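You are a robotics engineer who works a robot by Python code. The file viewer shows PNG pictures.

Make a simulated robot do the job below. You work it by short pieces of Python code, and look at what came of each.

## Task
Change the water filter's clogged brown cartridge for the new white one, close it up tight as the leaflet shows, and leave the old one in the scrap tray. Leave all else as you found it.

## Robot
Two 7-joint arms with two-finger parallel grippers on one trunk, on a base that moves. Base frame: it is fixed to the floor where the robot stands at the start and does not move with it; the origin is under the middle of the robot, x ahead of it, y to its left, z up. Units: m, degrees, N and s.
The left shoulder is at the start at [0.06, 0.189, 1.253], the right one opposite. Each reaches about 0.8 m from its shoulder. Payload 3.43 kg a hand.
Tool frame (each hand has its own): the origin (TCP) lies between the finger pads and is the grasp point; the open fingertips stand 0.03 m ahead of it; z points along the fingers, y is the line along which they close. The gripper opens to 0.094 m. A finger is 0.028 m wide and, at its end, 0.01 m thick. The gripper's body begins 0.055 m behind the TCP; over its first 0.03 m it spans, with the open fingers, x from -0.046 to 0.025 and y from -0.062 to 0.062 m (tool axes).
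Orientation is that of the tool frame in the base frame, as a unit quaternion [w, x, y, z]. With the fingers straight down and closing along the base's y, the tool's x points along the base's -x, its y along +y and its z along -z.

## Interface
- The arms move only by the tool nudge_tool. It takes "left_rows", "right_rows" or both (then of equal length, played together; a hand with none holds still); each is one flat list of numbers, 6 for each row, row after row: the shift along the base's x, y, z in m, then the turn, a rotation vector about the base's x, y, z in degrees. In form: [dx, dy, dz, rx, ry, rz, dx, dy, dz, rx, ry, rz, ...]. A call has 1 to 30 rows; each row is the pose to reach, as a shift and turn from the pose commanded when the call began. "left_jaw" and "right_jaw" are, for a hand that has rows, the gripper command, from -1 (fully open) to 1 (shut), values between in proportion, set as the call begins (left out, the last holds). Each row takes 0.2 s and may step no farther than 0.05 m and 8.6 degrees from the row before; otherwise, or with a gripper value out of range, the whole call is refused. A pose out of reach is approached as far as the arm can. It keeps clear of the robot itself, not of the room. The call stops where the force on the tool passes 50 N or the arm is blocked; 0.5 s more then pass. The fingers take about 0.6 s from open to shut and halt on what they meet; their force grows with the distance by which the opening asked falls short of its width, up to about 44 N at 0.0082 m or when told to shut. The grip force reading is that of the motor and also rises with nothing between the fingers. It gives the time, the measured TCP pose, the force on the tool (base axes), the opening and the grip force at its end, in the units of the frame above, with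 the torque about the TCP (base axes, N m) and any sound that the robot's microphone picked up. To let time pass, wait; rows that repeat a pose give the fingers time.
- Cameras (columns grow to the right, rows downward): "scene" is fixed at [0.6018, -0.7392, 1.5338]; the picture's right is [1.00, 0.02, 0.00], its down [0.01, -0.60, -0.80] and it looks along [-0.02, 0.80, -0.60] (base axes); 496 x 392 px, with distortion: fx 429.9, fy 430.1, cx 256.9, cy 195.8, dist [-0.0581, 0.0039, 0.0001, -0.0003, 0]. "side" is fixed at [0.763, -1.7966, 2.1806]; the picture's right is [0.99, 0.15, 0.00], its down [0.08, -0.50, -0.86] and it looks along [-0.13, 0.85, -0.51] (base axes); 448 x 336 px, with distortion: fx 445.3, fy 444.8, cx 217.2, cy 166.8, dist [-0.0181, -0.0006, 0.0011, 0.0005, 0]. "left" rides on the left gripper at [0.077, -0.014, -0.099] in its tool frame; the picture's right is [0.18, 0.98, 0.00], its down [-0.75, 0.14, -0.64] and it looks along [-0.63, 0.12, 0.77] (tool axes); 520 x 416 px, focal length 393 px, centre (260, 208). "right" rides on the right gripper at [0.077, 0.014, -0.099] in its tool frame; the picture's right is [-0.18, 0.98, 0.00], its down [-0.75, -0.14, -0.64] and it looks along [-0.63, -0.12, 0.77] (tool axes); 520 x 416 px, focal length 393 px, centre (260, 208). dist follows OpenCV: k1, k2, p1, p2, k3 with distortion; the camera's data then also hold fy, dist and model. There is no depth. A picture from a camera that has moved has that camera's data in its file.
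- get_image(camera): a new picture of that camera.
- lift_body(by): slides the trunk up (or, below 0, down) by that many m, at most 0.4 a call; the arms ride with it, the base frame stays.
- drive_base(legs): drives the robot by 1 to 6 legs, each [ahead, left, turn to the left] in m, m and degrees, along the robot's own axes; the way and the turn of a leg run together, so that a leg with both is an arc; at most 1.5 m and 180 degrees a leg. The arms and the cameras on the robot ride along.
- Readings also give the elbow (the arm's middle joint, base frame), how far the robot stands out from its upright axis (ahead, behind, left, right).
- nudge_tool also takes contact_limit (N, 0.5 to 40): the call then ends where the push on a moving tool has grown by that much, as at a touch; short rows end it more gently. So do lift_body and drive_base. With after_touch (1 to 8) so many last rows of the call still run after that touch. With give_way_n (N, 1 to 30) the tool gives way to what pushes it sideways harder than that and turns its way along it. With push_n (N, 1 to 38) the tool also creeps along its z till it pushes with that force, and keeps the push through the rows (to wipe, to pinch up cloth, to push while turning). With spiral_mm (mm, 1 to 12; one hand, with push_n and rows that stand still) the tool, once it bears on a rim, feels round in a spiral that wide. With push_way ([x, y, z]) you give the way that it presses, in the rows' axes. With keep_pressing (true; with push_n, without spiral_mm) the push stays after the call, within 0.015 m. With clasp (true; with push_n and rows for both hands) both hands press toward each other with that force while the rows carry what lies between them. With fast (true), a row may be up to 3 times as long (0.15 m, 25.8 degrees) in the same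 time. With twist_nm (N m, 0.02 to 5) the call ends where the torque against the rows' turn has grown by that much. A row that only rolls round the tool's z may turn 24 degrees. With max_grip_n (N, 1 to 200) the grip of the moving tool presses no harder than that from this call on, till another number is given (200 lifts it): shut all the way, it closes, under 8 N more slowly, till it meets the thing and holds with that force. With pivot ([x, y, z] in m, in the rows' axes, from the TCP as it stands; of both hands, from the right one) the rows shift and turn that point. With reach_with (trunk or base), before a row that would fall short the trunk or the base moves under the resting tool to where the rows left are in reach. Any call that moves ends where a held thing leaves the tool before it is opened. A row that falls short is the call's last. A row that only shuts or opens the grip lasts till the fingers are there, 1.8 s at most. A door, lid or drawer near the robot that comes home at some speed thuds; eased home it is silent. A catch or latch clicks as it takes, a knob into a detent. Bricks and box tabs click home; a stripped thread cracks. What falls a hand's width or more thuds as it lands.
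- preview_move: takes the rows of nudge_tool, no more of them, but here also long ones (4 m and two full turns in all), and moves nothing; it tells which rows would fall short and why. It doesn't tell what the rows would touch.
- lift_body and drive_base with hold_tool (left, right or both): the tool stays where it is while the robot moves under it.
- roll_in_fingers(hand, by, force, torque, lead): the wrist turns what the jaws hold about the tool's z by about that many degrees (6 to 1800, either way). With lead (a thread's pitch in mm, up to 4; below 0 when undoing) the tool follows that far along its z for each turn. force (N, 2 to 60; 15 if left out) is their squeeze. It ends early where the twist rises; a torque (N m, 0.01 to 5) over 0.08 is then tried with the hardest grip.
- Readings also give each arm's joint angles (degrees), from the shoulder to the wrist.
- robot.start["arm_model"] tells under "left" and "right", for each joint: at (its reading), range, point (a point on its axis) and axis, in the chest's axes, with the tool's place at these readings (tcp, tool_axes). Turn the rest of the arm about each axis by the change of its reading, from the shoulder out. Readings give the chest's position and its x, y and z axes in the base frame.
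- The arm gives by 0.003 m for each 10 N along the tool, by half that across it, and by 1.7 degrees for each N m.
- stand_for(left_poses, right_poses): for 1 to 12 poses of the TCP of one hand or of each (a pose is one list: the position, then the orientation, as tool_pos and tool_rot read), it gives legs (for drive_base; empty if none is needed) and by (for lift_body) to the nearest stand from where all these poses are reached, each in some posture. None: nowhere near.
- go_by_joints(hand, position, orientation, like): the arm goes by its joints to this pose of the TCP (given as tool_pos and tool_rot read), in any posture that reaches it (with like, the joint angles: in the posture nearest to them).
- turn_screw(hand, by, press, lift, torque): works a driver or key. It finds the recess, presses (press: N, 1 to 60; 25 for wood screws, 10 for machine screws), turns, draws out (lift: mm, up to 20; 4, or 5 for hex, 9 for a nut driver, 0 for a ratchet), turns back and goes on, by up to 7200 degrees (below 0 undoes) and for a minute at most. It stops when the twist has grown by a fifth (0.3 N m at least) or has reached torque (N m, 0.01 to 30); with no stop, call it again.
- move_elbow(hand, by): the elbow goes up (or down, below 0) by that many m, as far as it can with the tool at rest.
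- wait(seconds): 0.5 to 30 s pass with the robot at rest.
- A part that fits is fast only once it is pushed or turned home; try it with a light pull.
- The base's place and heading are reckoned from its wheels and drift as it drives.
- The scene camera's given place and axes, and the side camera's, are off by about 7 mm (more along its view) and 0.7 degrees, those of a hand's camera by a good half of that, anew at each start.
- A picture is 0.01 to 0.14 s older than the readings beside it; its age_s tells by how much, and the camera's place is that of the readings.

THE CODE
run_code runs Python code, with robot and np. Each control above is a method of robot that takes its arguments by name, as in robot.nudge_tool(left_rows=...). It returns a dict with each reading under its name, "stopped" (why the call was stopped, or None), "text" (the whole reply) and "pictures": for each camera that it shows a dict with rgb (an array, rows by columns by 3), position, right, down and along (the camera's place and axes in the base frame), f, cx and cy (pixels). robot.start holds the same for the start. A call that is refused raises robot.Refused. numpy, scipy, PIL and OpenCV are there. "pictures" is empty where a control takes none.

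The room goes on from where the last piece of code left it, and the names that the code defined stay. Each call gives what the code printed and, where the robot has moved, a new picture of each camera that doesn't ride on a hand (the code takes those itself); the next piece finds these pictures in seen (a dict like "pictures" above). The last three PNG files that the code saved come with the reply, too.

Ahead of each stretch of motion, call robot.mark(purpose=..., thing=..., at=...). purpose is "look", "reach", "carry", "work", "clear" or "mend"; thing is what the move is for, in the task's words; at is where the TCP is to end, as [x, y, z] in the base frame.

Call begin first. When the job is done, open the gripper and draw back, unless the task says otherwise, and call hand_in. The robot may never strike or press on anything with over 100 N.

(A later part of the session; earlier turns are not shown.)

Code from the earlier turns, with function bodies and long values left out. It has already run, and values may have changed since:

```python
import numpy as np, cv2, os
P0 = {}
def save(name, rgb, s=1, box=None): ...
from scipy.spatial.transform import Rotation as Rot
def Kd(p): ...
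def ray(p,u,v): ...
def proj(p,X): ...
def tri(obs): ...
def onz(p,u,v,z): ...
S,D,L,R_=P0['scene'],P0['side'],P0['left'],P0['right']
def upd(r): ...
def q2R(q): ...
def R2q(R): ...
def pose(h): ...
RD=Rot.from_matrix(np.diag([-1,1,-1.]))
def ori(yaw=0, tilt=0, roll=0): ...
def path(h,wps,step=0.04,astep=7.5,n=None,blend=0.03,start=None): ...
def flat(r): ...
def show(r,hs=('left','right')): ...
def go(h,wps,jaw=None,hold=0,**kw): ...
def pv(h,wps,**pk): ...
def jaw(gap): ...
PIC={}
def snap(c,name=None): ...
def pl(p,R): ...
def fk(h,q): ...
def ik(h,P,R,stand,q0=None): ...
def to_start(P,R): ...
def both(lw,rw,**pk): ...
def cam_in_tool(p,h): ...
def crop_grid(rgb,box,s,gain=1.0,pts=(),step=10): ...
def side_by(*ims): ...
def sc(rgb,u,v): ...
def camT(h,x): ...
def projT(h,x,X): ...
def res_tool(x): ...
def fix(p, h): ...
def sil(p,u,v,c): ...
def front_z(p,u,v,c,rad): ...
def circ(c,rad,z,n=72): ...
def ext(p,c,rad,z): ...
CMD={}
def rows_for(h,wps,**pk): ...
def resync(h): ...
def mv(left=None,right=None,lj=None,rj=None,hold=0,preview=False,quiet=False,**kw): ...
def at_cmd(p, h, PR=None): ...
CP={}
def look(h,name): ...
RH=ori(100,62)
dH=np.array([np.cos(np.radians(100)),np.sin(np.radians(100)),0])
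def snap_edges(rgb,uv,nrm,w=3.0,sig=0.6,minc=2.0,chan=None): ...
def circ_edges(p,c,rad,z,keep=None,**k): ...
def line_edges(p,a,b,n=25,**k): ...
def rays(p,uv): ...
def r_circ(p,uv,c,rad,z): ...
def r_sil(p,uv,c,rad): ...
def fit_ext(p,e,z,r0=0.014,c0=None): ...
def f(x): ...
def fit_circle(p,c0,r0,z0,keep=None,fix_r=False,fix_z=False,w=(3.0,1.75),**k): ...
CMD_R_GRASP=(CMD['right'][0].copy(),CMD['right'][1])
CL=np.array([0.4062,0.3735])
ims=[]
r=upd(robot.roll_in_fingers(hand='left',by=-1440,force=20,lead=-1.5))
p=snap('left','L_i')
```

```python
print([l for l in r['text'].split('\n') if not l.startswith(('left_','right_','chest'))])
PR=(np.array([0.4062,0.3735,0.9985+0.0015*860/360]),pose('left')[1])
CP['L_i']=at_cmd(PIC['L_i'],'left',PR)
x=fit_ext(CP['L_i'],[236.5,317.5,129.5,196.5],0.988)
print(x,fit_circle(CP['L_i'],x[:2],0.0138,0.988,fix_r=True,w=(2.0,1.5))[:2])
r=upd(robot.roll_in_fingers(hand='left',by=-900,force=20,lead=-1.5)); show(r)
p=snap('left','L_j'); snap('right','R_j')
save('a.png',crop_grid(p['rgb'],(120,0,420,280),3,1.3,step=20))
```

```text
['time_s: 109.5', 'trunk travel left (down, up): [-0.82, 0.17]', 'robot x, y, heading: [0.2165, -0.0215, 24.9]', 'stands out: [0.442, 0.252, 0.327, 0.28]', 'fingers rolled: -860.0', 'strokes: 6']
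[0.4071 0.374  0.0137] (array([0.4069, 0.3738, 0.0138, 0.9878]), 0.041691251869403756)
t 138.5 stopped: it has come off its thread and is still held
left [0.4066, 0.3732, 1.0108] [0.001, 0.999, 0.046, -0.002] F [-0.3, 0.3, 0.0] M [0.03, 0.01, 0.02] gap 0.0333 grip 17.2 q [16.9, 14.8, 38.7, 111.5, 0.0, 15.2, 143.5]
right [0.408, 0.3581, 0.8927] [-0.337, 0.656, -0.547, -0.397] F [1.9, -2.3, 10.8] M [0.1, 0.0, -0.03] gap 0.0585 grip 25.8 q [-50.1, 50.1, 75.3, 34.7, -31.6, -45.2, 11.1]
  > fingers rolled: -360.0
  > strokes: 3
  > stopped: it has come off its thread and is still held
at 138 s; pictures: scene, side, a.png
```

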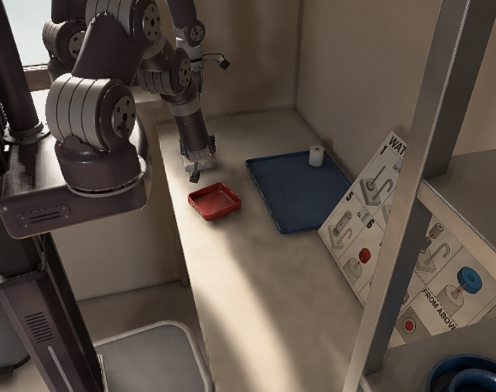

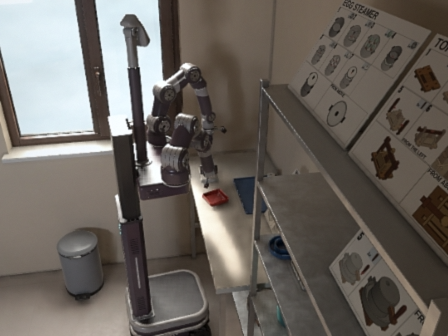

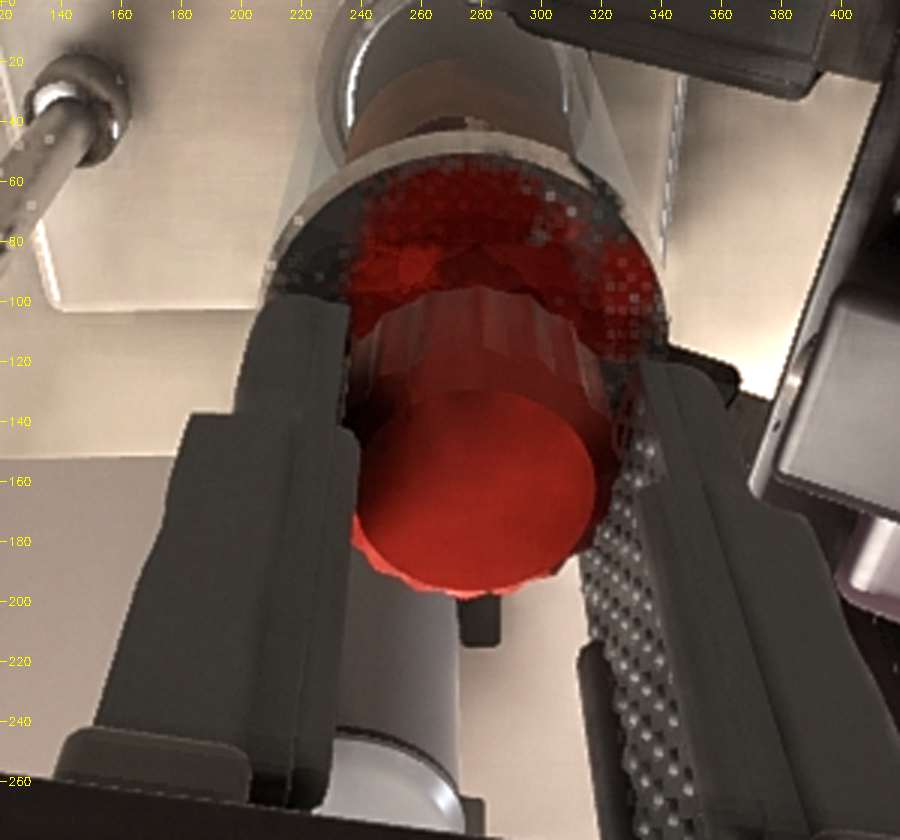

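```python
CP['L_j']=at_cmd(PIC['L_j'],'left',pose('left'))
x=fit_circle(CP['L_j'],pose('left')[0][:2],0.0138,pose('left')[0][2]-0.0148,fix_r=True,w=(4,2,1.5))[0]; print('knob top rel. TCP',x[[0,1,3]]-pose('left')[0])
Ra=fix(PIC['R_a'],'right'); L0=fix(P0['left'],'left'); R0=fix(P0['right'],'right')
print('slab bottom corner z',[round(sil(Ra,u,v,c)[1],4) for u,v,c in [(329,20,(0.329,0.455)),(134,28,(0.465,0.345))]])
print('slab corners',[onz(CP['L_b'],u,v,0.839)[:2] for u,v in [(390,22),(310.5,107.5)]],[onz(CP['L_c'],u,v,0.839)[:2] for u,v in [(171.5,39),(323,150)]])
print('blue tray corner',onz(CP['L_b'],127,80,0.833),onz(CP['L_b'],25,10,0.833),tri([(Ra,83,69),(CP['L_b'],127,80)]))
for n,(u,v),z in [('tray FL',(246.5,161),0.833),('tray NL',(281,231),0.833),('tray FR',(322,151),0.833),('white base',(316,163.5),0.823),('white top',(316.8,148.5),0.873),('ring',(198.7,155.5),0.843),
   ('scrap corners',(188,196.5),0.843),('',(220,183),0.843),('',(241.5,201),0.843),('',(208,216),0.843)]: print(n,onz(S,u,v,z))
print('scrap by right cam',[onz(R0,u,v,0.843)[:2] for u,v in [(462,46),(361,131)]])
```

```text
knob top rel. TCP [ 0.0006  0.0002 -0.0147]
slab bottom corner z [np.float64(0.8224), np.float64(0.8215)]
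slab corners [array([0.3325, 0.4528]), array([0.4225, 0.4817])] [array([0.4691, 0.3424]), array([0.424 , 0.4818])]
blue tray corner [0.5477 0.3678 0.833 ] [0.5727 0.2802 0.833 ] (array([0.5463, 0.3688, 0.8326]), [0.0017770765868592843, 0.0017770765868592446])
tray FL [0.5492 0.36   0.833 ]
tray NL [0.6455 0.0453 0.833 ]
tray FR [0.7839 0.423  0.833 ]
white base [0.7607 0.3658 0.823 ]
white top [0.7594 0.3707 0.873 ]
ring [0.4033 0.3727 0.843 ]
scrap corners [0.4011 0.1665 0.843 ]
 [0.4809 0.2298 0.843 ]
 [0.5444 0.1497 0.843 ]
 [0.4633 0.0868 0.843 ]
scrap by right cam [array([0.3938, 0.1631]), array([0.4534, 0.0858])]
at 138 s; pictures: none, as the robot has not moved
```

```python
Pt,Rt=fix(PIC['L_j'],'left')['tool']; CMD['left']=((Pt+pose('left')[0])/2,pose('left')[1])
print(CMD['left'][0], np.degrees((CMD['left'][1]*RD.inv()).as_rotvec()))
KS=np.array([0.636,0.316]); p0=CMD['left'][0]
lw=[(p0+[0,0,0.035],CMD['left'][1]),([0.50,0.36,1.045],ori(110)),([*KS,0.94],ori(35)),([*KS,0.868],ori(17))]
mv(lw,preview=True,astep=7.8)
robot.mark(purpose='carry',thing='red knob',at=[0.636,0.316,0.858])
r=mv(lw,astep=7.8)
if r['stopped'] is None:
    look('left','L_k')
    r=mv([([*KS,0.852],ori(17))],n=8,contact_limit=3)
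    p=look('left','L_l'); save('a.png',crop_grid(p['rgb'],(0,0,520,330),2,1.5,step=20))
```

```text
[0.4066 0.3728 1.0108] [  -0.3498   -0.1749 -174.7268]
24 rows: every row is in reach
t 143.8 stopped: None
left [0.6332, 0.3155, 0.8677] [-0.001, -0.15, 0.989, -0.001] F [-0.5, -0.2, -0.3] M [0.02, 0.0, 0.02] gap 0.0327 grip 42.0 q [-7.8, 63.3, 24.6, 62.4, 0.3, 29.7, -0.2]
  > left joints allow a turn about the tool's z of: [170.0, -170.0]
  cmd left [0.636 0.316 0.868] read-cmd mm [-2.8 -0.5 -0.3]
L_k camera-implied tool minus cmd mm [-1.8 -2.2 -0.8]
t 145.4 stopped: stopped in row 6 (left hand): the force on the tool changed by as much as was asked; the commanded pose now lies on the row's line, as far along as the tool got
left [0.6341, 0.315, 0.8606] [-0.001, -0.15, 0.989, -0.001] F [0.9, -0.1, -0.4] M [-0.02, 0.0, -0.03] gap 0.0327 grip 42.0 q [-7.8, 64.7, 24.4, 61.3, 0.3, 29.6, -0.2]
  > left joints allow a turn about the tool's z of: [170.0, -170.0]
  > stopped in row 6 (left hand): the force on the tool changed by as much as was asked; the commanded pose now lies on the row's line, as far along as the tool got
  cmd left [0.6341 0.315  0.8606] read-cmd mm [0. 0. 0.]
L_l camera-implied tool minus cmd mm [ 0.4 -0.8 -0.8]
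at 145 s; pictures: scene, side, a.png
```

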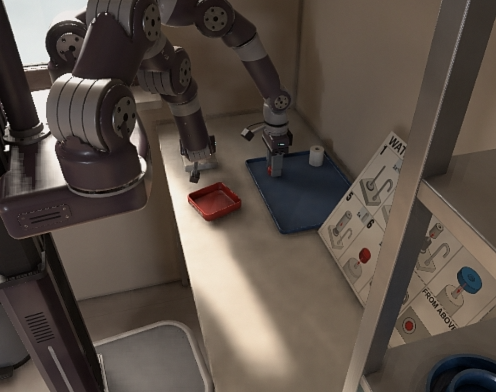

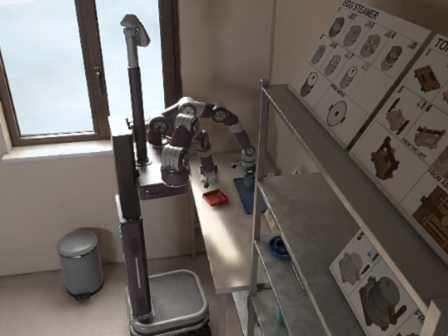

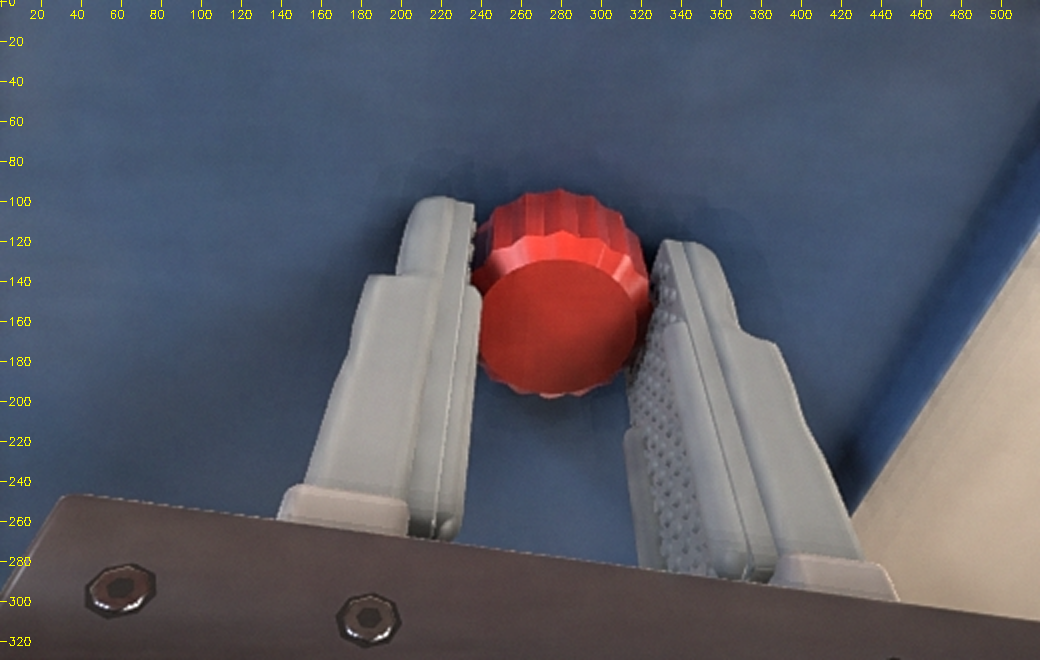

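```python
KNOB_SET=(CMD['left'][0].copy(),CMD['left'][1])
robot.mark(purpose='clear',thing='red knob',at=[0.634,0.315,0.92])
r=mv([(CMD['left'][0],None)],lj=jaw(0.052),n=2)
look('left','L_m')
robot.mark(purpose='carry',thing='filter housing',at=[0.408,0.358,0.91])
CMD['right']=(pose('right')[0]-[0,0,0.002],CMD_R_GRASP[1])
r=mv([(CMD['left'][0]+[0,0,0.06],None)],[(CMD['right'][0]+[0,0,0.018],None)],n=5,hold=1)
look('left','L_n'); look('right','R_n')
save('a.png',crop_grid(PIC['L_n']['rgb'],(0,0,520,330),2,1.5,step=20))
save('b.png',crop_grid(PIC['R_n']['rgb'],(60,0,460,330),3,1.8,step=20))
```

```text
t 146.2 stopped: None
left [0.6343, 0.3153, 0.8584] [-0.002, -0.15, 0.989, -0.001] F [0.6, 0.7, 0.0] M [-0.02, 0.01, 0.01] gap 0.0521 grip 0.1 q [-7.8, 64.8, 24.3, 61.2, 0.3, 29.8, -0.2]
  > left joints allow a turn about the tool's z of: [170.0, -170.0]
  cmd left [0.6341 0.315  0.8606] read-cmd mm [ 0.2  0.3 -2.2]
L_m camera-implied tool minus cmd mm [ 1.4  1.  -0.2]
t 148.4 stopped: None
left [0.6341, 0.3148, 0.9206] [-0.002, -0.15, 0.989, -0.002] F [-0.3, 0.1, 0.2] M [-0.03, 0.03, 0.03] gap 0.0521 grip 0.0 q [-7.9, 54.4, 25.0, 68.2, 0.2, 32.5, -0.1]
right [0.408, 0.3587, 0.9051] [-0.333, 0.657, -0.55, -0.395] F [-0.3, -0.3, -0.5] M [0.0, -0.01, 0.01] gap 0.0586 grip 26.2 q [-50.2, 45.8, 76.6, 37.4, -31.9, -44.3, 11.6]
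  > left joints allow a turn about the tool's z of: [170.0, -170.0]
  > right joints allow a turn about the tool's z of: [160.0, -190.0]
  cmd left [0.6341 0.315  0.9206] read-cmd mm [ 0.  -0.2 -0. ]
  cmd right [0.4081 0.3581 0.9087] read-cmd mm [-0.1  0.6 -3.6]
L_n camera-implied tool minus cmd mm [ 0.4 -1.4 -0.6]
R_n camera-implied tool minus cmd mm [-0.5  0.5 -3.1]
at 148 s; pictures: scene, side, a.png, b.png
```

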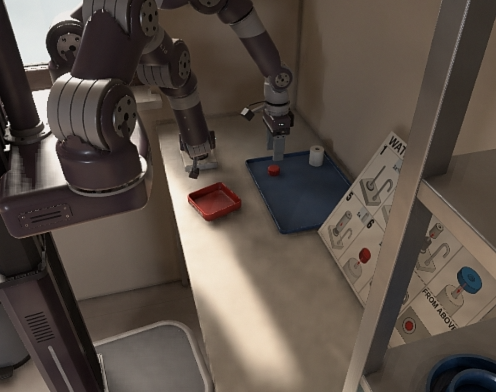

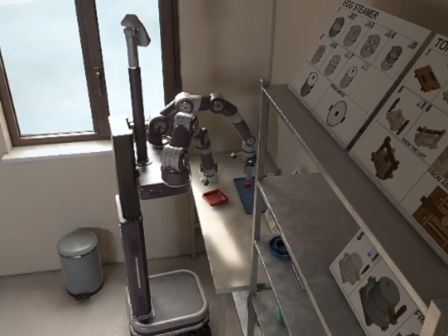

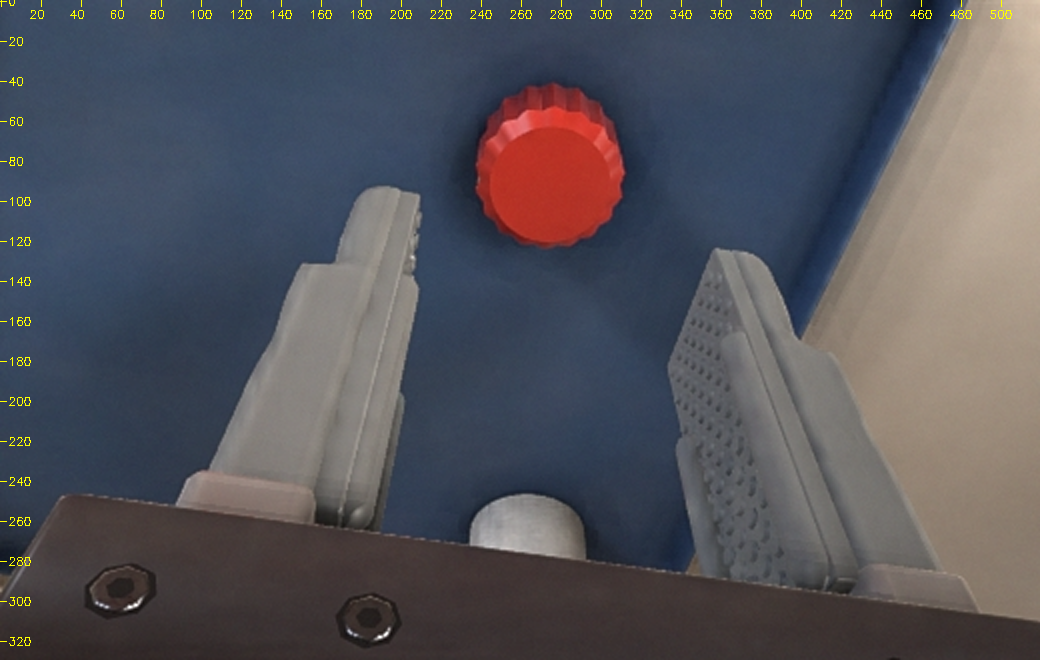

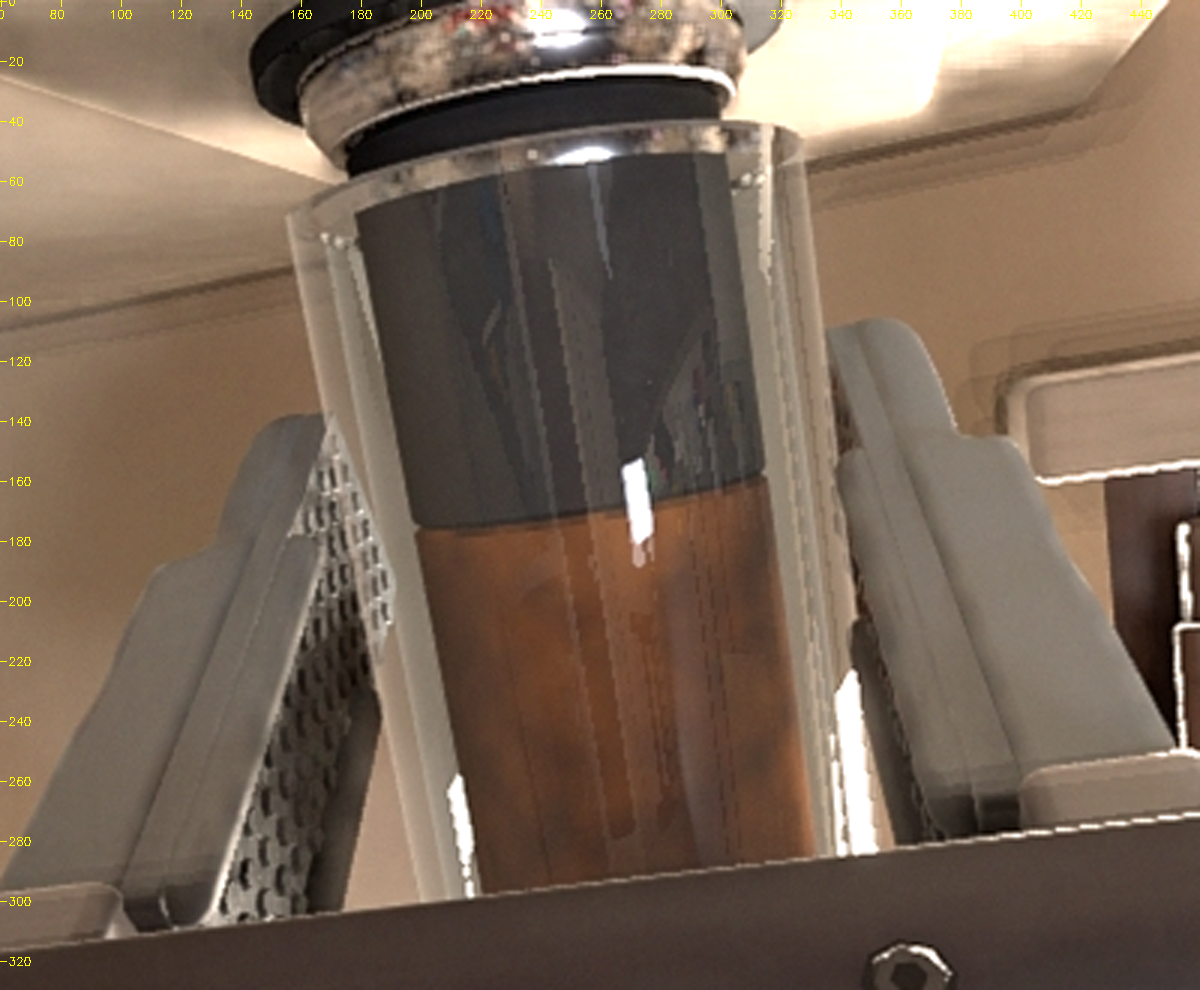

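```python
CMD['right']=(CMD['right'][0]-[0,0,0.0034],CMD['right'][1])
H_REF=(CMD['right'][0].copy(),CMD['right'][1]); CP['R_n']=at_cmd(PIC['R_n'],'right')
def hand_spheres(h,P,R,extra=()):
    sg=1 if h=='left' else -1
    S_=[([0,y,z],0.018) for y in(-0.04,0.04) for z in(0.015,-0.02,-0.045)]+[([-0.01,y,z],0.04) for y in(-0.03,0.03) for z in(-0.08,-0.11)]+[([0.077,-sg*0.014,-0.105],0.028),([0,0,-0.15],0.045),([0,0,-0.205],0.05)]+list(extra)
    return np.array([P+R.apply(c) for c,_ in S_]),np.array([r for _,r in S_])
up_t=RH.inv().apply([0,0,1]); fw_t=RH.inv().apply(dH)
HOUS=[(fw_t*0.013+up_t*z,0.032) for z in(-0.035,0,0.03,0.055)]
def clearance(a,b,hous=True):
    out=[]
    for ra,rb in zip(a,b):
        A,rA=hand_spheres('left',CMD['left'][0]+ra[:3],Rot.from_rotvec(ra[3:],degrees=True)*CMD['left'][1])
        B,rB=hand_spheres('right',CMD['right'][0]+rb[:3],Rot.from_rotvec(rb[3:],degrees=True)*CMD['right'][1],HOUS if hous else ())
        out.append((np.linalg.norm(A[:,None]-B[None],axis=2)-rA[:,None]-rB[None]).min())
    return np.round(out,3)
def pad(rows,before,n):
    rows=np.vstack([np.zeros((before,6)),rows]); return np.vstack([rows]+[rows[-1:]]*(n-len(rows))) if len(rows)<n else rows
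def run2(a,b,lj=None,rj=None,**kw):
    k={}
    if a is not None:k['left_rows']=flat(a)
    if b is not None:k['right_rows']=flat(b)
    if lj is not None:k['left_jaw']=lj
    if rj is not None:k['right_jaw']=rj
    r=upd(robot.nudge_tool(**k,**kw)); hs=[]
    for h,rw in (('left',a),('right',b)):
        if rw is None: continue
        hs.append(h)
        if r['stopped'] is None: CMD[h]=(CMD[h][0]+rw[-1,:3],Rot.from_rotvec(rw[-1,3:],degrees=True)*CMD[h][1])
        else: resync(h)
    show(r,hs)
    for h in hs: print('  cmd',h,CMD[h][0],'read-cmd mm',np.round((pose(h)[0]-CMD[h][0])*1000,1))
    return r
p0=CMD['right'][0]
WAIT=(np.array([0.60,0.05,1.02]),ori(80,62))
b=rows_for('right',[(p0+[0,0,0.142],None),([0.45,0.22,1.045],None),WAIT],step=0.03,blend=0.012)
a=rows_for('left',[([0.62,0.33,1.00],ori(22)),([0.52,0.38,1.03],ori(35)),([*CL,1.02],ori(45))],step=0.035)
n=len(b)+4; a=pad(a,n-len(a),n); b=pad(b,0,n)
print(n,clearance(a,b)); print(np.round(b[:8,:3],4))
print(robot.preview_move(left_rows=flat(a),right_rows=flat(b))['text'])
```

```text
23 [0.052 0.045 0.044 0.051 0.062 0.062 0.057 0.052 0.045 0.041 0.039 0.043
 0.057 0.074 0.094 0.126 0.167 0.207 0.232 0.242 0.251 0.263 0.268]
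[[ 0.      0.      0.0157]
 [ 0.      0.      0.0443]
 [ 0.      0.      0.0729]
 [ 0.      0.      0.1015]
 [ 0.     -0.      0.13  ]
 [ 0.0048 -0.0159  0.1417]
 [ 0.0131 -0.0432  0.1413]
 [ 0.0214 -0.0706  0.1408]]
every row is in reach
at 148 s; pictures: scene, side
```

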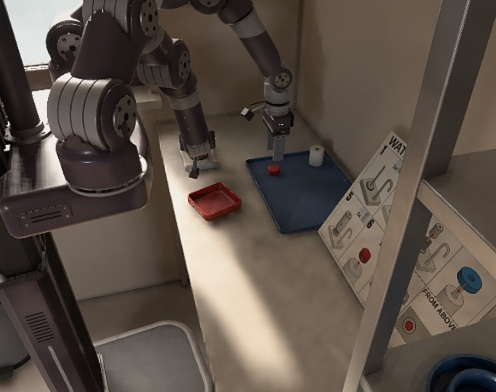

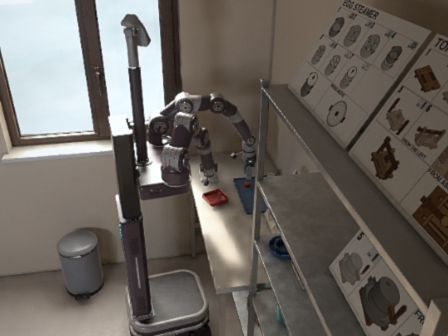

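```python
b1=np.array([[0,0,z,0,0,0] for z in (0.008,0.022,0.038,0.054,0.07,0.086,0.102,0.118,0.134)])
b=np.vstack([b1,b[5:19]])
a=rows_for('left',[([0.62,0.33,1.00],ori(22)),([0.52,0.38,1.03],ori(35)),([*CL,1.02],ori(45))],step=0.035)
n=len(b)+2; a=pad(a,n-len(a),n); b=pad(b,0,n)
print(n,clearance(a,b).min())
robot.mark(purpose='carry',thing='filter housing',at=[0.60,0.05,1.02])
r=run2(a,b,lj=jaw(0.062))
p=look('left','L_o'); look('right','R_o')
save('a.png',crop_grid(p['rgb'],(160,0,400,220),5,1.3))
save('b.png',crop_grid(PIC['R_o']['rgb'],(60,0,460,330),2,1.8,step=20))
```

```text
25 0.038
t 154.5 stopped: None
left [0.4079, 0.3725, 1.0174] [-0.001, -0.38, 0.925, 0.0] F [-1.0, 0.8, -0.1] M [0.01, 0.01, -0.01] gap 0.0616 grip 0.0 q [16.6, 8.5, 47.4, 105.6, -0.1, 18.6, 3.2]
right [0.5988, 0.0524, 1.0194] [0.397, -0.552, 0.655, 0.331] F [0.0, 0.0, -1.2] M [-0.01, 0.0, 0.02] gap 0.0586 grip 25.5 q [15.2, 4.6, 82.2, 90.2, -71.8, -61.2, 2.9]
  > left joints allow a turn about the tool's z of: [170.0, -170.0]
  > right joints allow a turn about the tool's z of: [190.0, -180.0]
  cmd left [0.4062 0.3735 1.02  ] read-cmd mm [ 1.7 -1.  -2.6]
  cmd right [0.6  0.05 1.02] read-cmd mm [-1.2  2.4 -0.6]
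L_o camera-implied tool minus cmd mm [ 2.  -1.8 -0.8]
R_o camera-implied tool minus cmd mm [-1.7  1.1 -0.4]
at 154 s; pictures: scene, side, a.png, b.png
```

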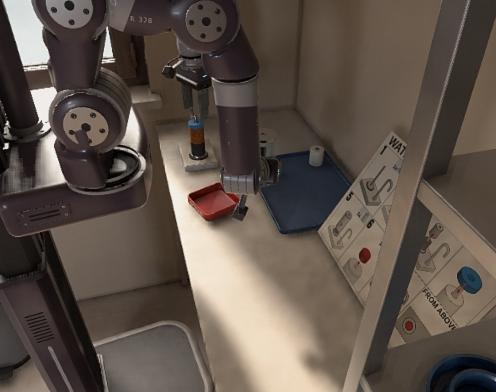

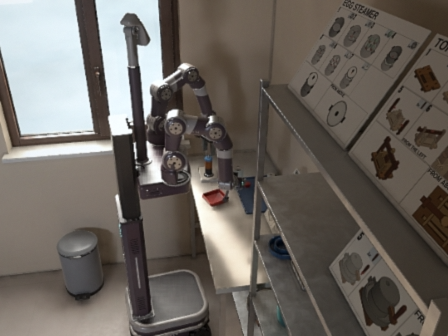

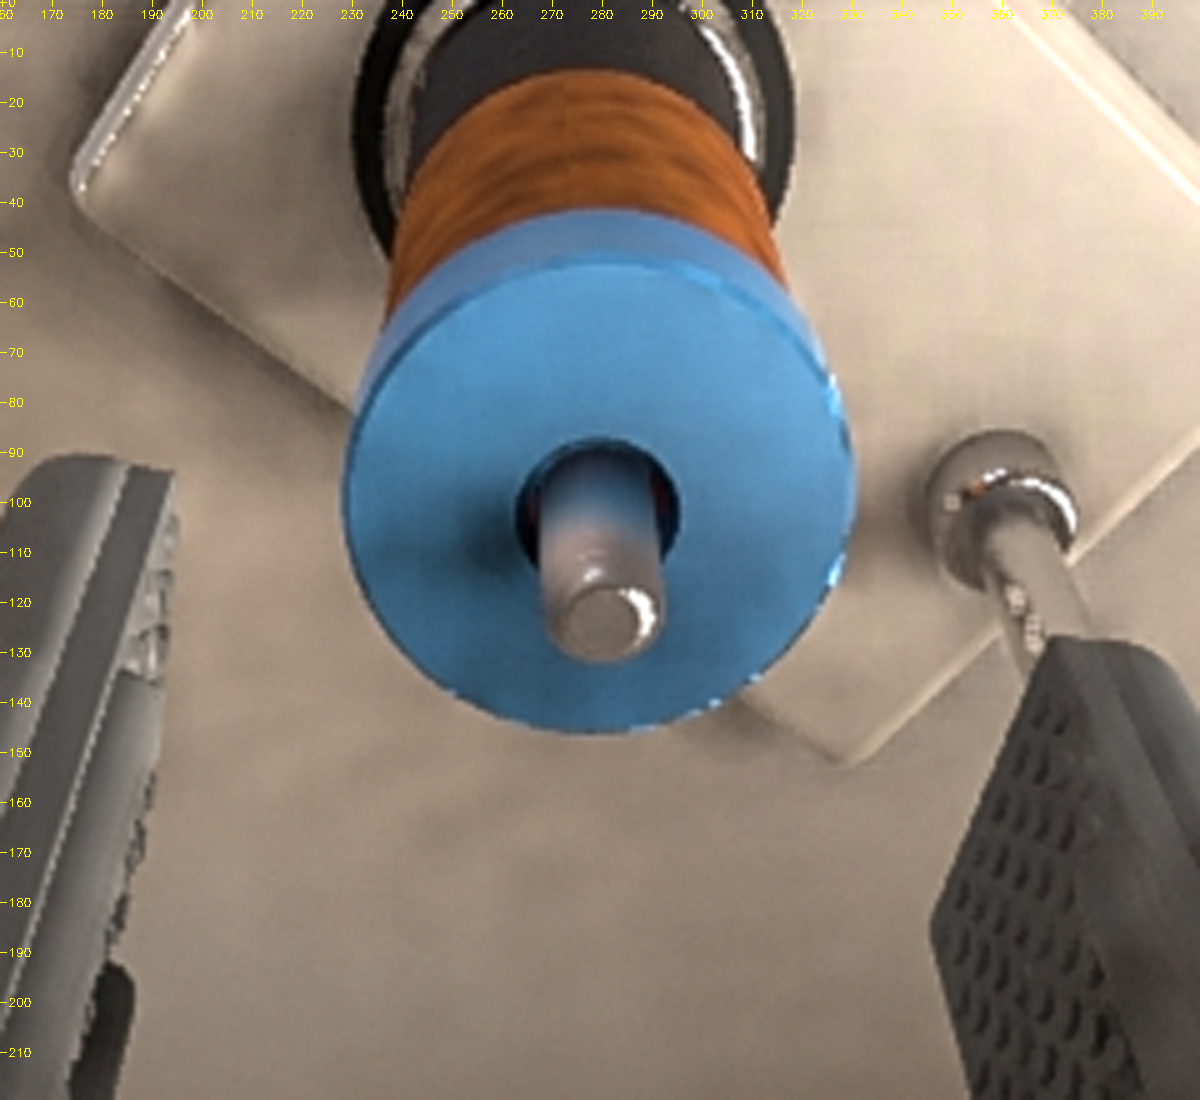

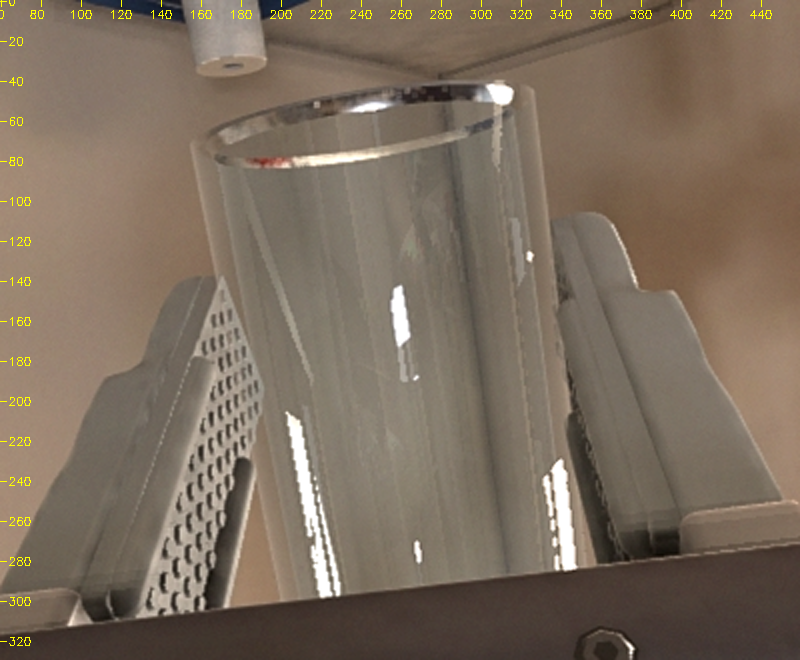

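```python
p=CP['L_o']
x=fit_ext(p,[228.2,331,np.nan,146.5],0.9555,0.022); print('outer',x)
xo,ro,e=fit_circle(p,x[:2],x[2],0.9555,fix_z=True,keep=lambda a,n:n[1]>-0.2,w=(1.75,1.5)); print(xo,ro)
xo2,ro,e=fit_circle(p,x[:2],0.022,0.9555,fix_r=True,keep=lambda a,n:n[1]>-0.2,w=(2.5,1.5)); print(xo2,ro)
print('hole',fit_ext(p,[262.5,295.8,87,np.nan],0.9565,0.007))
print('brown bottom front z',front_z(p,279,13.3,xo,0.0205),'blue bottom',front_z(p,281,41.2,xo,0.022),'blue top',front_z(p,281,51,xo,0.022))
print('rod',[sil(p,u,v,xo) for u,v in [(267.3,105),(291.3,105),(267.7,118),(292.2,118)]])
for z in (0.970,0.972,0.974,0.976,0.978): print(z,onz(p,280.3,123.2,z))
print('white', onz(CP['R_o'],176,31.5,0.875), fit_ext(CP['L_n'],[234.5,292,246,np.nan],0.825,0.02,c0=(0.76,0.37)))
print('knob',[fit_circle(CP[n],KS-[0.002,0.001],0.0138,0.846,fix_r=True,w=(5,3,1.5))[0] for n in ('L_m','L_n')])
```

```text
outer [0.4044 0.3746 0.0225]
[0.4045 0.3744 0.0225 0.9555] 0.07113698068309318
[0.4037 0.3729 0.022  0.959 ] 0.07260605912650861
hole [0.4045 0.3744 0.0073]
brown bottom front z 0.8932947448247214 blue bottom 0.9434594131729638 blue top 0.9556516517941593
rod [(np.float64(0.005171734358278297), np.float64(0.9582131824141383)), (np.float64(0.005164454719506554), np.float64(0.9600750050112744)), (np.float64(0.005073304823837242), np.float64(0.9701346601229256)), (np.float64(0.00491901024029669), np.float64(0.9717564098540613))]
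0.97 [0.4058 0.3766 0.97  ]
0.972 [0.4052 0.3756 0.972 ]
0.974 [0.4047 0.3747 0.974 ]
0.976 [0.4042 0.3738 0.976 ]
0.978 [0.4037 0.3728 0.978 ]
white [0.7558 0.3616 0.875 ] [0.7622 0.3784 0.0211]
knob [array([0.6323, 0.3139, 0.0138, 0.8474]), array([0.6336, 0.3148, 0.0138, 0.8475])]
at 154 s; pictures: none, as the robot has not moved
```

```python
CL=np.array([0.4045,0.3744])
robot.mark(purpose='reach',thing='blue disc',at=[0.4045,0.3744,0.976])
r=mv([([*CL,0.976],ori(45))],lj=jaw(0.056),step=0.015)
look('left','L_p')
r=mv([([*CL,0.976],ori(45))],lj=1,n=1,hold=1,max_grip_n=20)
p=look('left','L_q')
save('a.png',side_by(crop_grid(PIC['L_p']['rgb'],(170,20,400,240),3,1.3,step=20),crop_grid(p['rgb'],(170,20,400,240),3,1.3,step=20)))
```

```text
t 155.7 stopped: None
left [0.406, 0.3746, 0.9751] [-0.001, -0.38, 0.925, 0.0] F [0.1, 0.0, 0.2] M [-0.02, 0.01, -0.02] gap 0.0558 grip 0.0 q [17.1, 15.3, 50.7, 101.5, -0.1, 12.5, 2.8]
  > left joints allow a turn about the tool's z of: [170.0, -170.0]
  cmd left [0.4045 0.3744 0.976 ] read-cmd mm [ 1.5  0.2 -0.9]
L_p camera-implied tool minus cmd mm [ 3.4 -0.7 -0.2]
t 157.2 stopped: None
left [0.4063, 0.3733, 0.9767] [0.001, -0.38, 0.925, 0.001] F [0.1, 0.3, -0.5] M [0.02, 0.01, -0.05] gap 0.0439 grip 21.0 q [17.1, 15.1, 50.9, 101.8, -0.2, 12.1, 2.9]
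  > left joints allow a turn about the tool's z of: [170.0, -170.0]
  cmd left [0.4045 0.3744 0.976 ] read-cmd mm [ 1.8 -1.1  0.7]
L_q camera-implied tool minus cmd mm [ 2.3 -0.3  0.6]
at 157 s; pictures: scene, side, a.png
```

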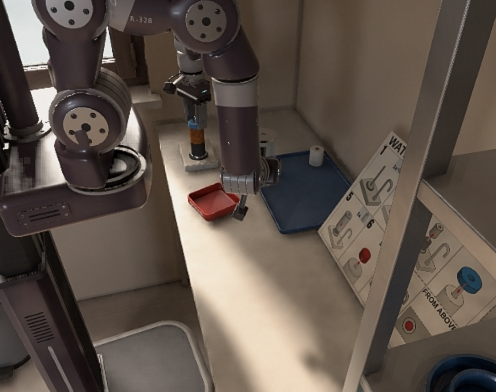

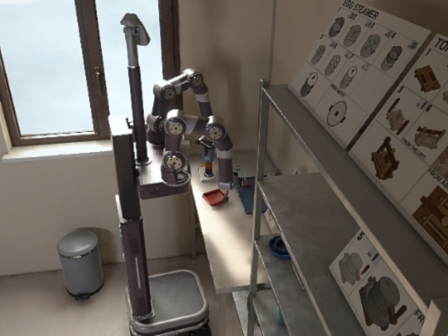

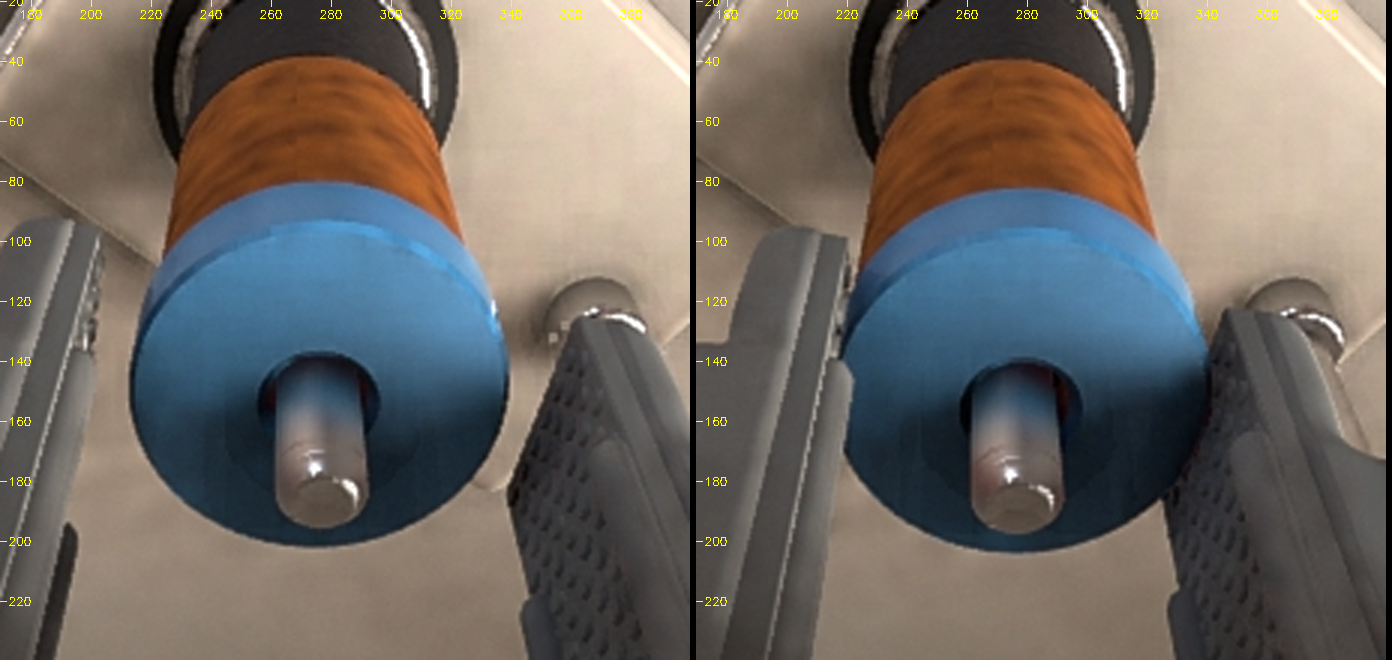

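```python
DISC_GRASP=(CMD['left'][0].copy(),CMD['left'][1])
def lift_then(h,dzs,wps,**pk):
    p0,R0=CMD[h]; first=np.array([[0,0,z,0,0,0] for z in dzs])
    rest=path(h,wps,start=(p0+[0,0,dzs[-1]],R0),**pk); rest[:,2]+=dzs[-1]
    return np.vstack([first,rest])
DS=np.array([0.656,0.228])
a=lift_then('left',[0.005,0.014,0.025,0.038],[([*CL,1.028],None),([0.52,0.33,1.02],ori(30)),([0.645,0.235,0.92],ori(17)),([*DS,0.867],ori(17))],step=0.035,blend=0.012)
print(len(a),clearance(a,np.zeros_like(a)).min(),robot.preview_move(left_rows=flat(a))['text'])
robot.mark(purpose='carry',thing='blue disc',at=[0.656,0.228,0.859])
r=run2(a,None)
if r['stopped'] is None:
    r=mv([([*DS,0.852],ori(17))],n=8,contact_limit=3)
    p=look('left','L_r'); save('a.png',crop_grid(p['rgb'],(0,0,520,330),2,1.5,step=20))
```

```text
17 0.071 every row is in reach
t 161.7 stopped: None
left [0.6573, 0.228, 0.8662] [-0.001, -0.148, 0.989, 0.003] F [-0.1, 0.2, -0.2] M [0.02, -0.01, 0.0] gap 0.0439 grip 21.2 q [-18.8, 62.7, 30.1, 55.1, -0.6, 32.2, 11.3]
  > left joints allow a turn about the tool's z of: [180.0, -160.0]
  cmd left [0.656 0.228 0.867] read-cmd mm [ 1.3  0.  -0.8]
t 163.8 stopped: stopped in row 8 (left hand): the force on the tool changed by as much as was asked; the commanded pose now lies on the row's line, as far along as the tool got
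left [0.6571, 0.2289, 0.8543] [-0.002, -0.148, 0.989, 0.003] F [0.2, -0.7, -0.8] M [-0.01, 0.02, -0.04] gap 0.0439 grip 21.2 q [-18.8, 64.8, 29.8, 53.8, -0.6, 31.8, 11.3]
  > left joints allow a turn about the tool's z of: [180.0, -160.0]
  > stopped in row 8 (left hand): the force on the tool changed by as much as was asked; the commanded pose now lies on the row's line, as far along as the tool got
  cmd left [0.6571 0.2289 0.8543] read-cmd mm [0. 0. 0.]
L_r camera-implied tool minus cmd mm [ 0.9 -1.  -0.2]
at 164 s; pictures: scene, side, a.png
```

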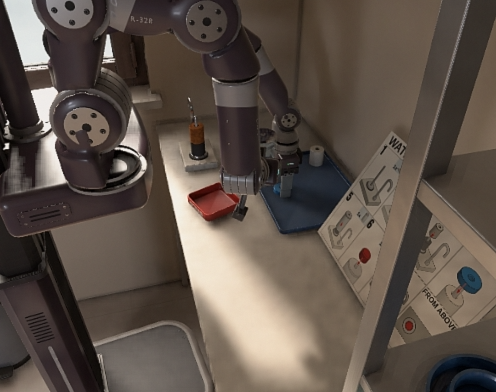

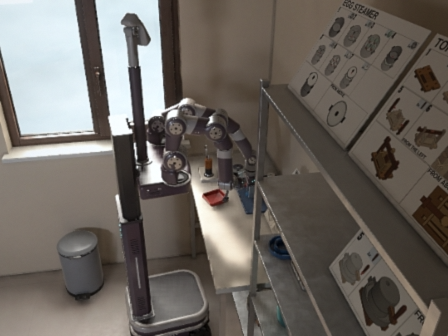

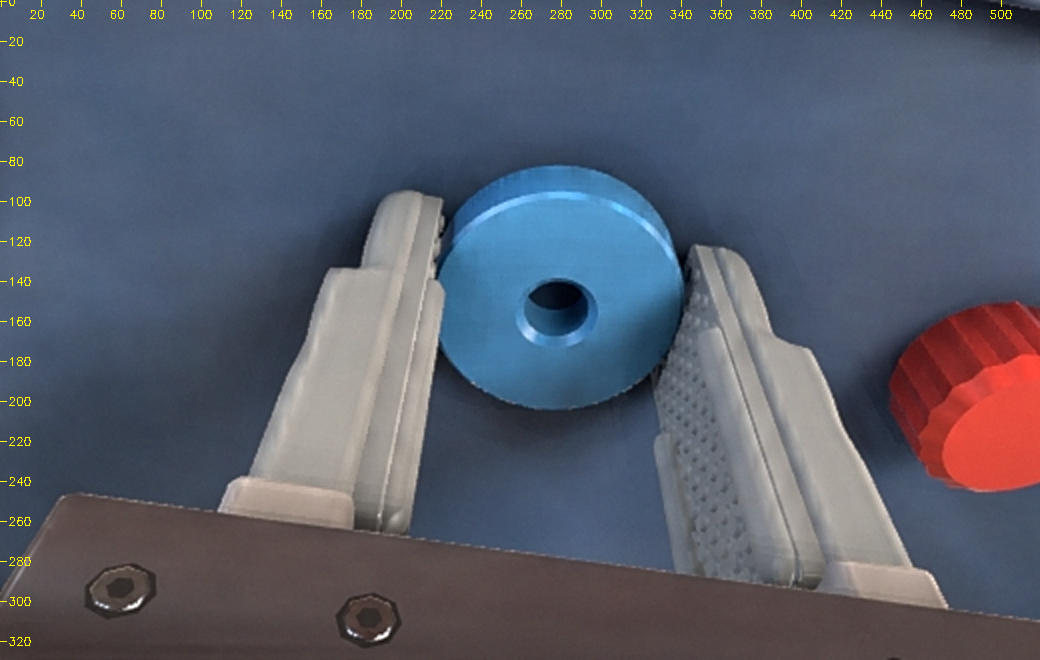

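```python
DISC_SET=(CMD['left'][0].copy(),CMD['left'][1])
robot.mark(purpose='clear',thing='blue disc',at=[0.657,0.229,0.89])
r=mv([(CMD['left'][0],None)],lj=jaw(0.058),n=2)
look('left','L_s')
a=lift_then('left',[0.01,0.03],[([0.63,0.25,0.94],ori(20)),([0.50,0.34,1.025],ori(35)),([*CL,1.02],ori(45)),([*CL,0.99],ori(45))],step=0.038,blend=0.012)
print(len(a),clearance(a,np.zeros_like(a)).min(),robot.preview_move(left_rows=flat(a))['text'])
robot.mark(purpose='reach',thing='brown cartridge',at=[0.4045,0.3744,0.947])
r=run2(a,None)
p=look('left','L_t'); save('a.png',crop_grid(p['rgb'],(160,0,400,220),5,1.3))
```

```text
t 164.5 stopped: None
left [0.6571, 0.2287, 0.8543] [-0.002, -0.148, 0.989, 0.002] F [-0.7, 0.2, 0.0] M [0.02, 0.04, 0.01] gap 0.0582 grip 0.0 q [-18.9, 64.8, 29.7, 53.7, -0.6, 31.9, 11.4]
  > left joints allow a turn about the tool's z of: [180.0, -160.0]
  cmd left [0.6571 0.2289 0.8543] read-cmd mm [ 0.  -0.2 -0. ]
L_s camera-implied tool minus cmd mm [ 1.  -1.1 -0.2]
14 0.07 every row is in reach
t 167.9 stopped: None
left [0.4036, 0.3744, 0.9901] [0.001, -0.381, 0.925, -0.003] F [-0.3, -0.3, -0.4] M [0.0, 0.02, -0.02] gap 0.0582 grip 0.0 q [17.9, 12.9, 49.2, 103.9, 1.4, 13.9, 0.6]
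  > left joints allow a turn about the tool's z of: [170.0, -170.0]
  cmd left [0.4045 0.3744 0.99  ] read-cmd mm [-0.9  0.   0.1]
L_t camera-implied tool minus cmd mm [-1.2  0.3 -0.1]
at 168 s; pictures: scene, side, a.png
```

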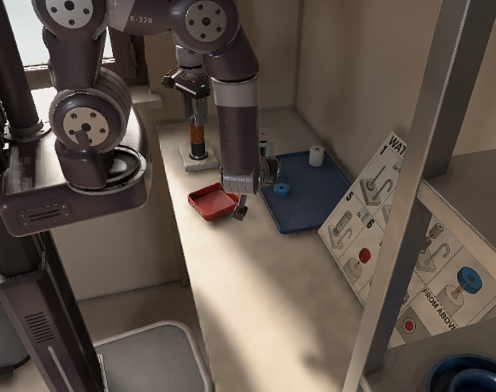

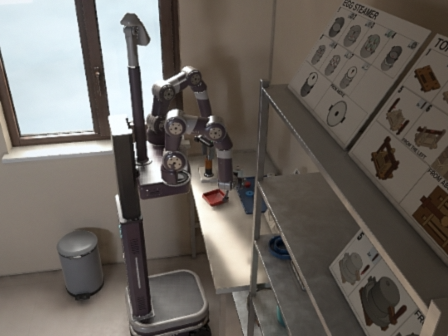

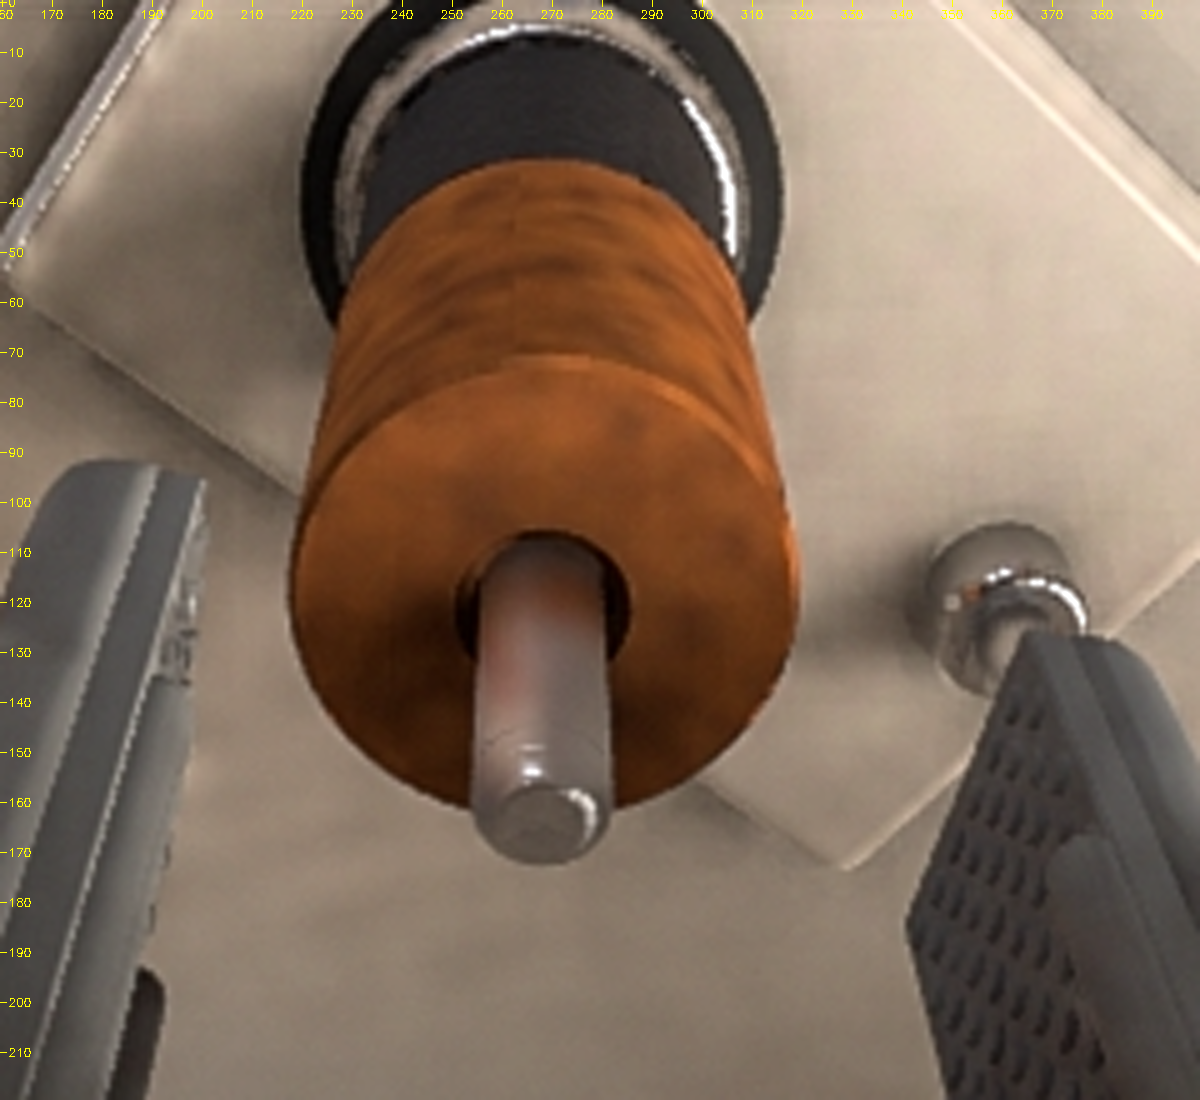

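```python
p=CP['L_t']
x=fit_ext(p,[217.3,319.7,70.3,np.nan],0.9428,0.021); print('outer',x)
print('hole',fit_ext(p,[250.5,285.7,105.5,np.nan],0.9438,0.007))
print('bottom',front_z(p,269,31,x,x[2]))
for z in (0.972,0.974,0.976): print(z,onz(p,268.3,163.2,z))
CL=x[:2].copy()
def touch(h,target,n,lim=3,**kw):
    p0,R0=CMD[h]; d=np.array(target)-p0
    rows=np.array([np.r_[d*(i+1)/n,0,0,0] for i in range(n)])
    r=upd(robot.nudge_tool(**{h+'_rows':flat(rows)},contact_limit=lim,**kw))
    if r['stopped'] is None: CMD[h]=(p0+d,R0)
    else:
        u=d/np.linalg.norm(d); CMD[h]=(p0+u*((pose(h)[0]-p0)@u),R0)
    show(r,(h,)); print('  cmd',h,CMD[h][0],'read-cmd mm',np.round((pose(h)[0]-CMD[h][0])*1000,1)); return r
r=mv([([*CL,0.975],ori(45)),([*CL,0.947],ori(45))],lj=jaw(0.053),step=0.015)
r=mv([([*CL,0.947],ori(45))],lj=1,n=1,hold=1,max_grip_n=20)
p=look('left','L_u'); save('a.png',crop_grid(p['rgb'],(160,20,400,270),4,1.3))
```

```text
outer [0.4067 0.3725 0.0207]
hole [0.4068 0.3725 0.0071]
bottom 0.8948118525642434
0.972 [0.4075 0.3732 0.972 ]
0.974 [0.4068 0.3721 0.974 ]
0.976 [0.4061 0.371  0.976 ]
t 169.7 stopped: None
left [0.4059, 0.3738, 0.9468] [0.001, -0.381, 0.925, -0.003] F [0.3, 0.2, -0.2] M [-0.03, 0.04, -0.03] gap 0.0531 grip 0.0 q [17.1, 20.5, 52.2, 98.8, 2.0, 8.5, 0.6]
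  > left joints allow a turn about the tool's z of: [170.0, -330.0]
  cmd left [0.4067 0.3725 0.947 ] read-cmd mm [-0.8  1.3 -0.2]
t 171.0 stopped: None
left [0.4058, 0.3735, 0.9471] [0.003, -0.38, 0.925, -0.004] F [-0.3, -0.4, 3.1] M [-0.05, -0.02, 0.02] gap 0.0417 grip 16.9 q [17.3, 20.4, 52.2, 98.9, 3.4, 8.5, -0.9]
  > left joints allow a turn about the tool's z of: [170.0, -330.0]
  cmd left [0.4067 0.3725 0.947 ] read-cmd mm [-0.9  1.   0.1]
L_u camera-implied tool minus cmd mm [-1.1  0.2  0.7]
at 171 s; pictures: scene, side, a.png
```

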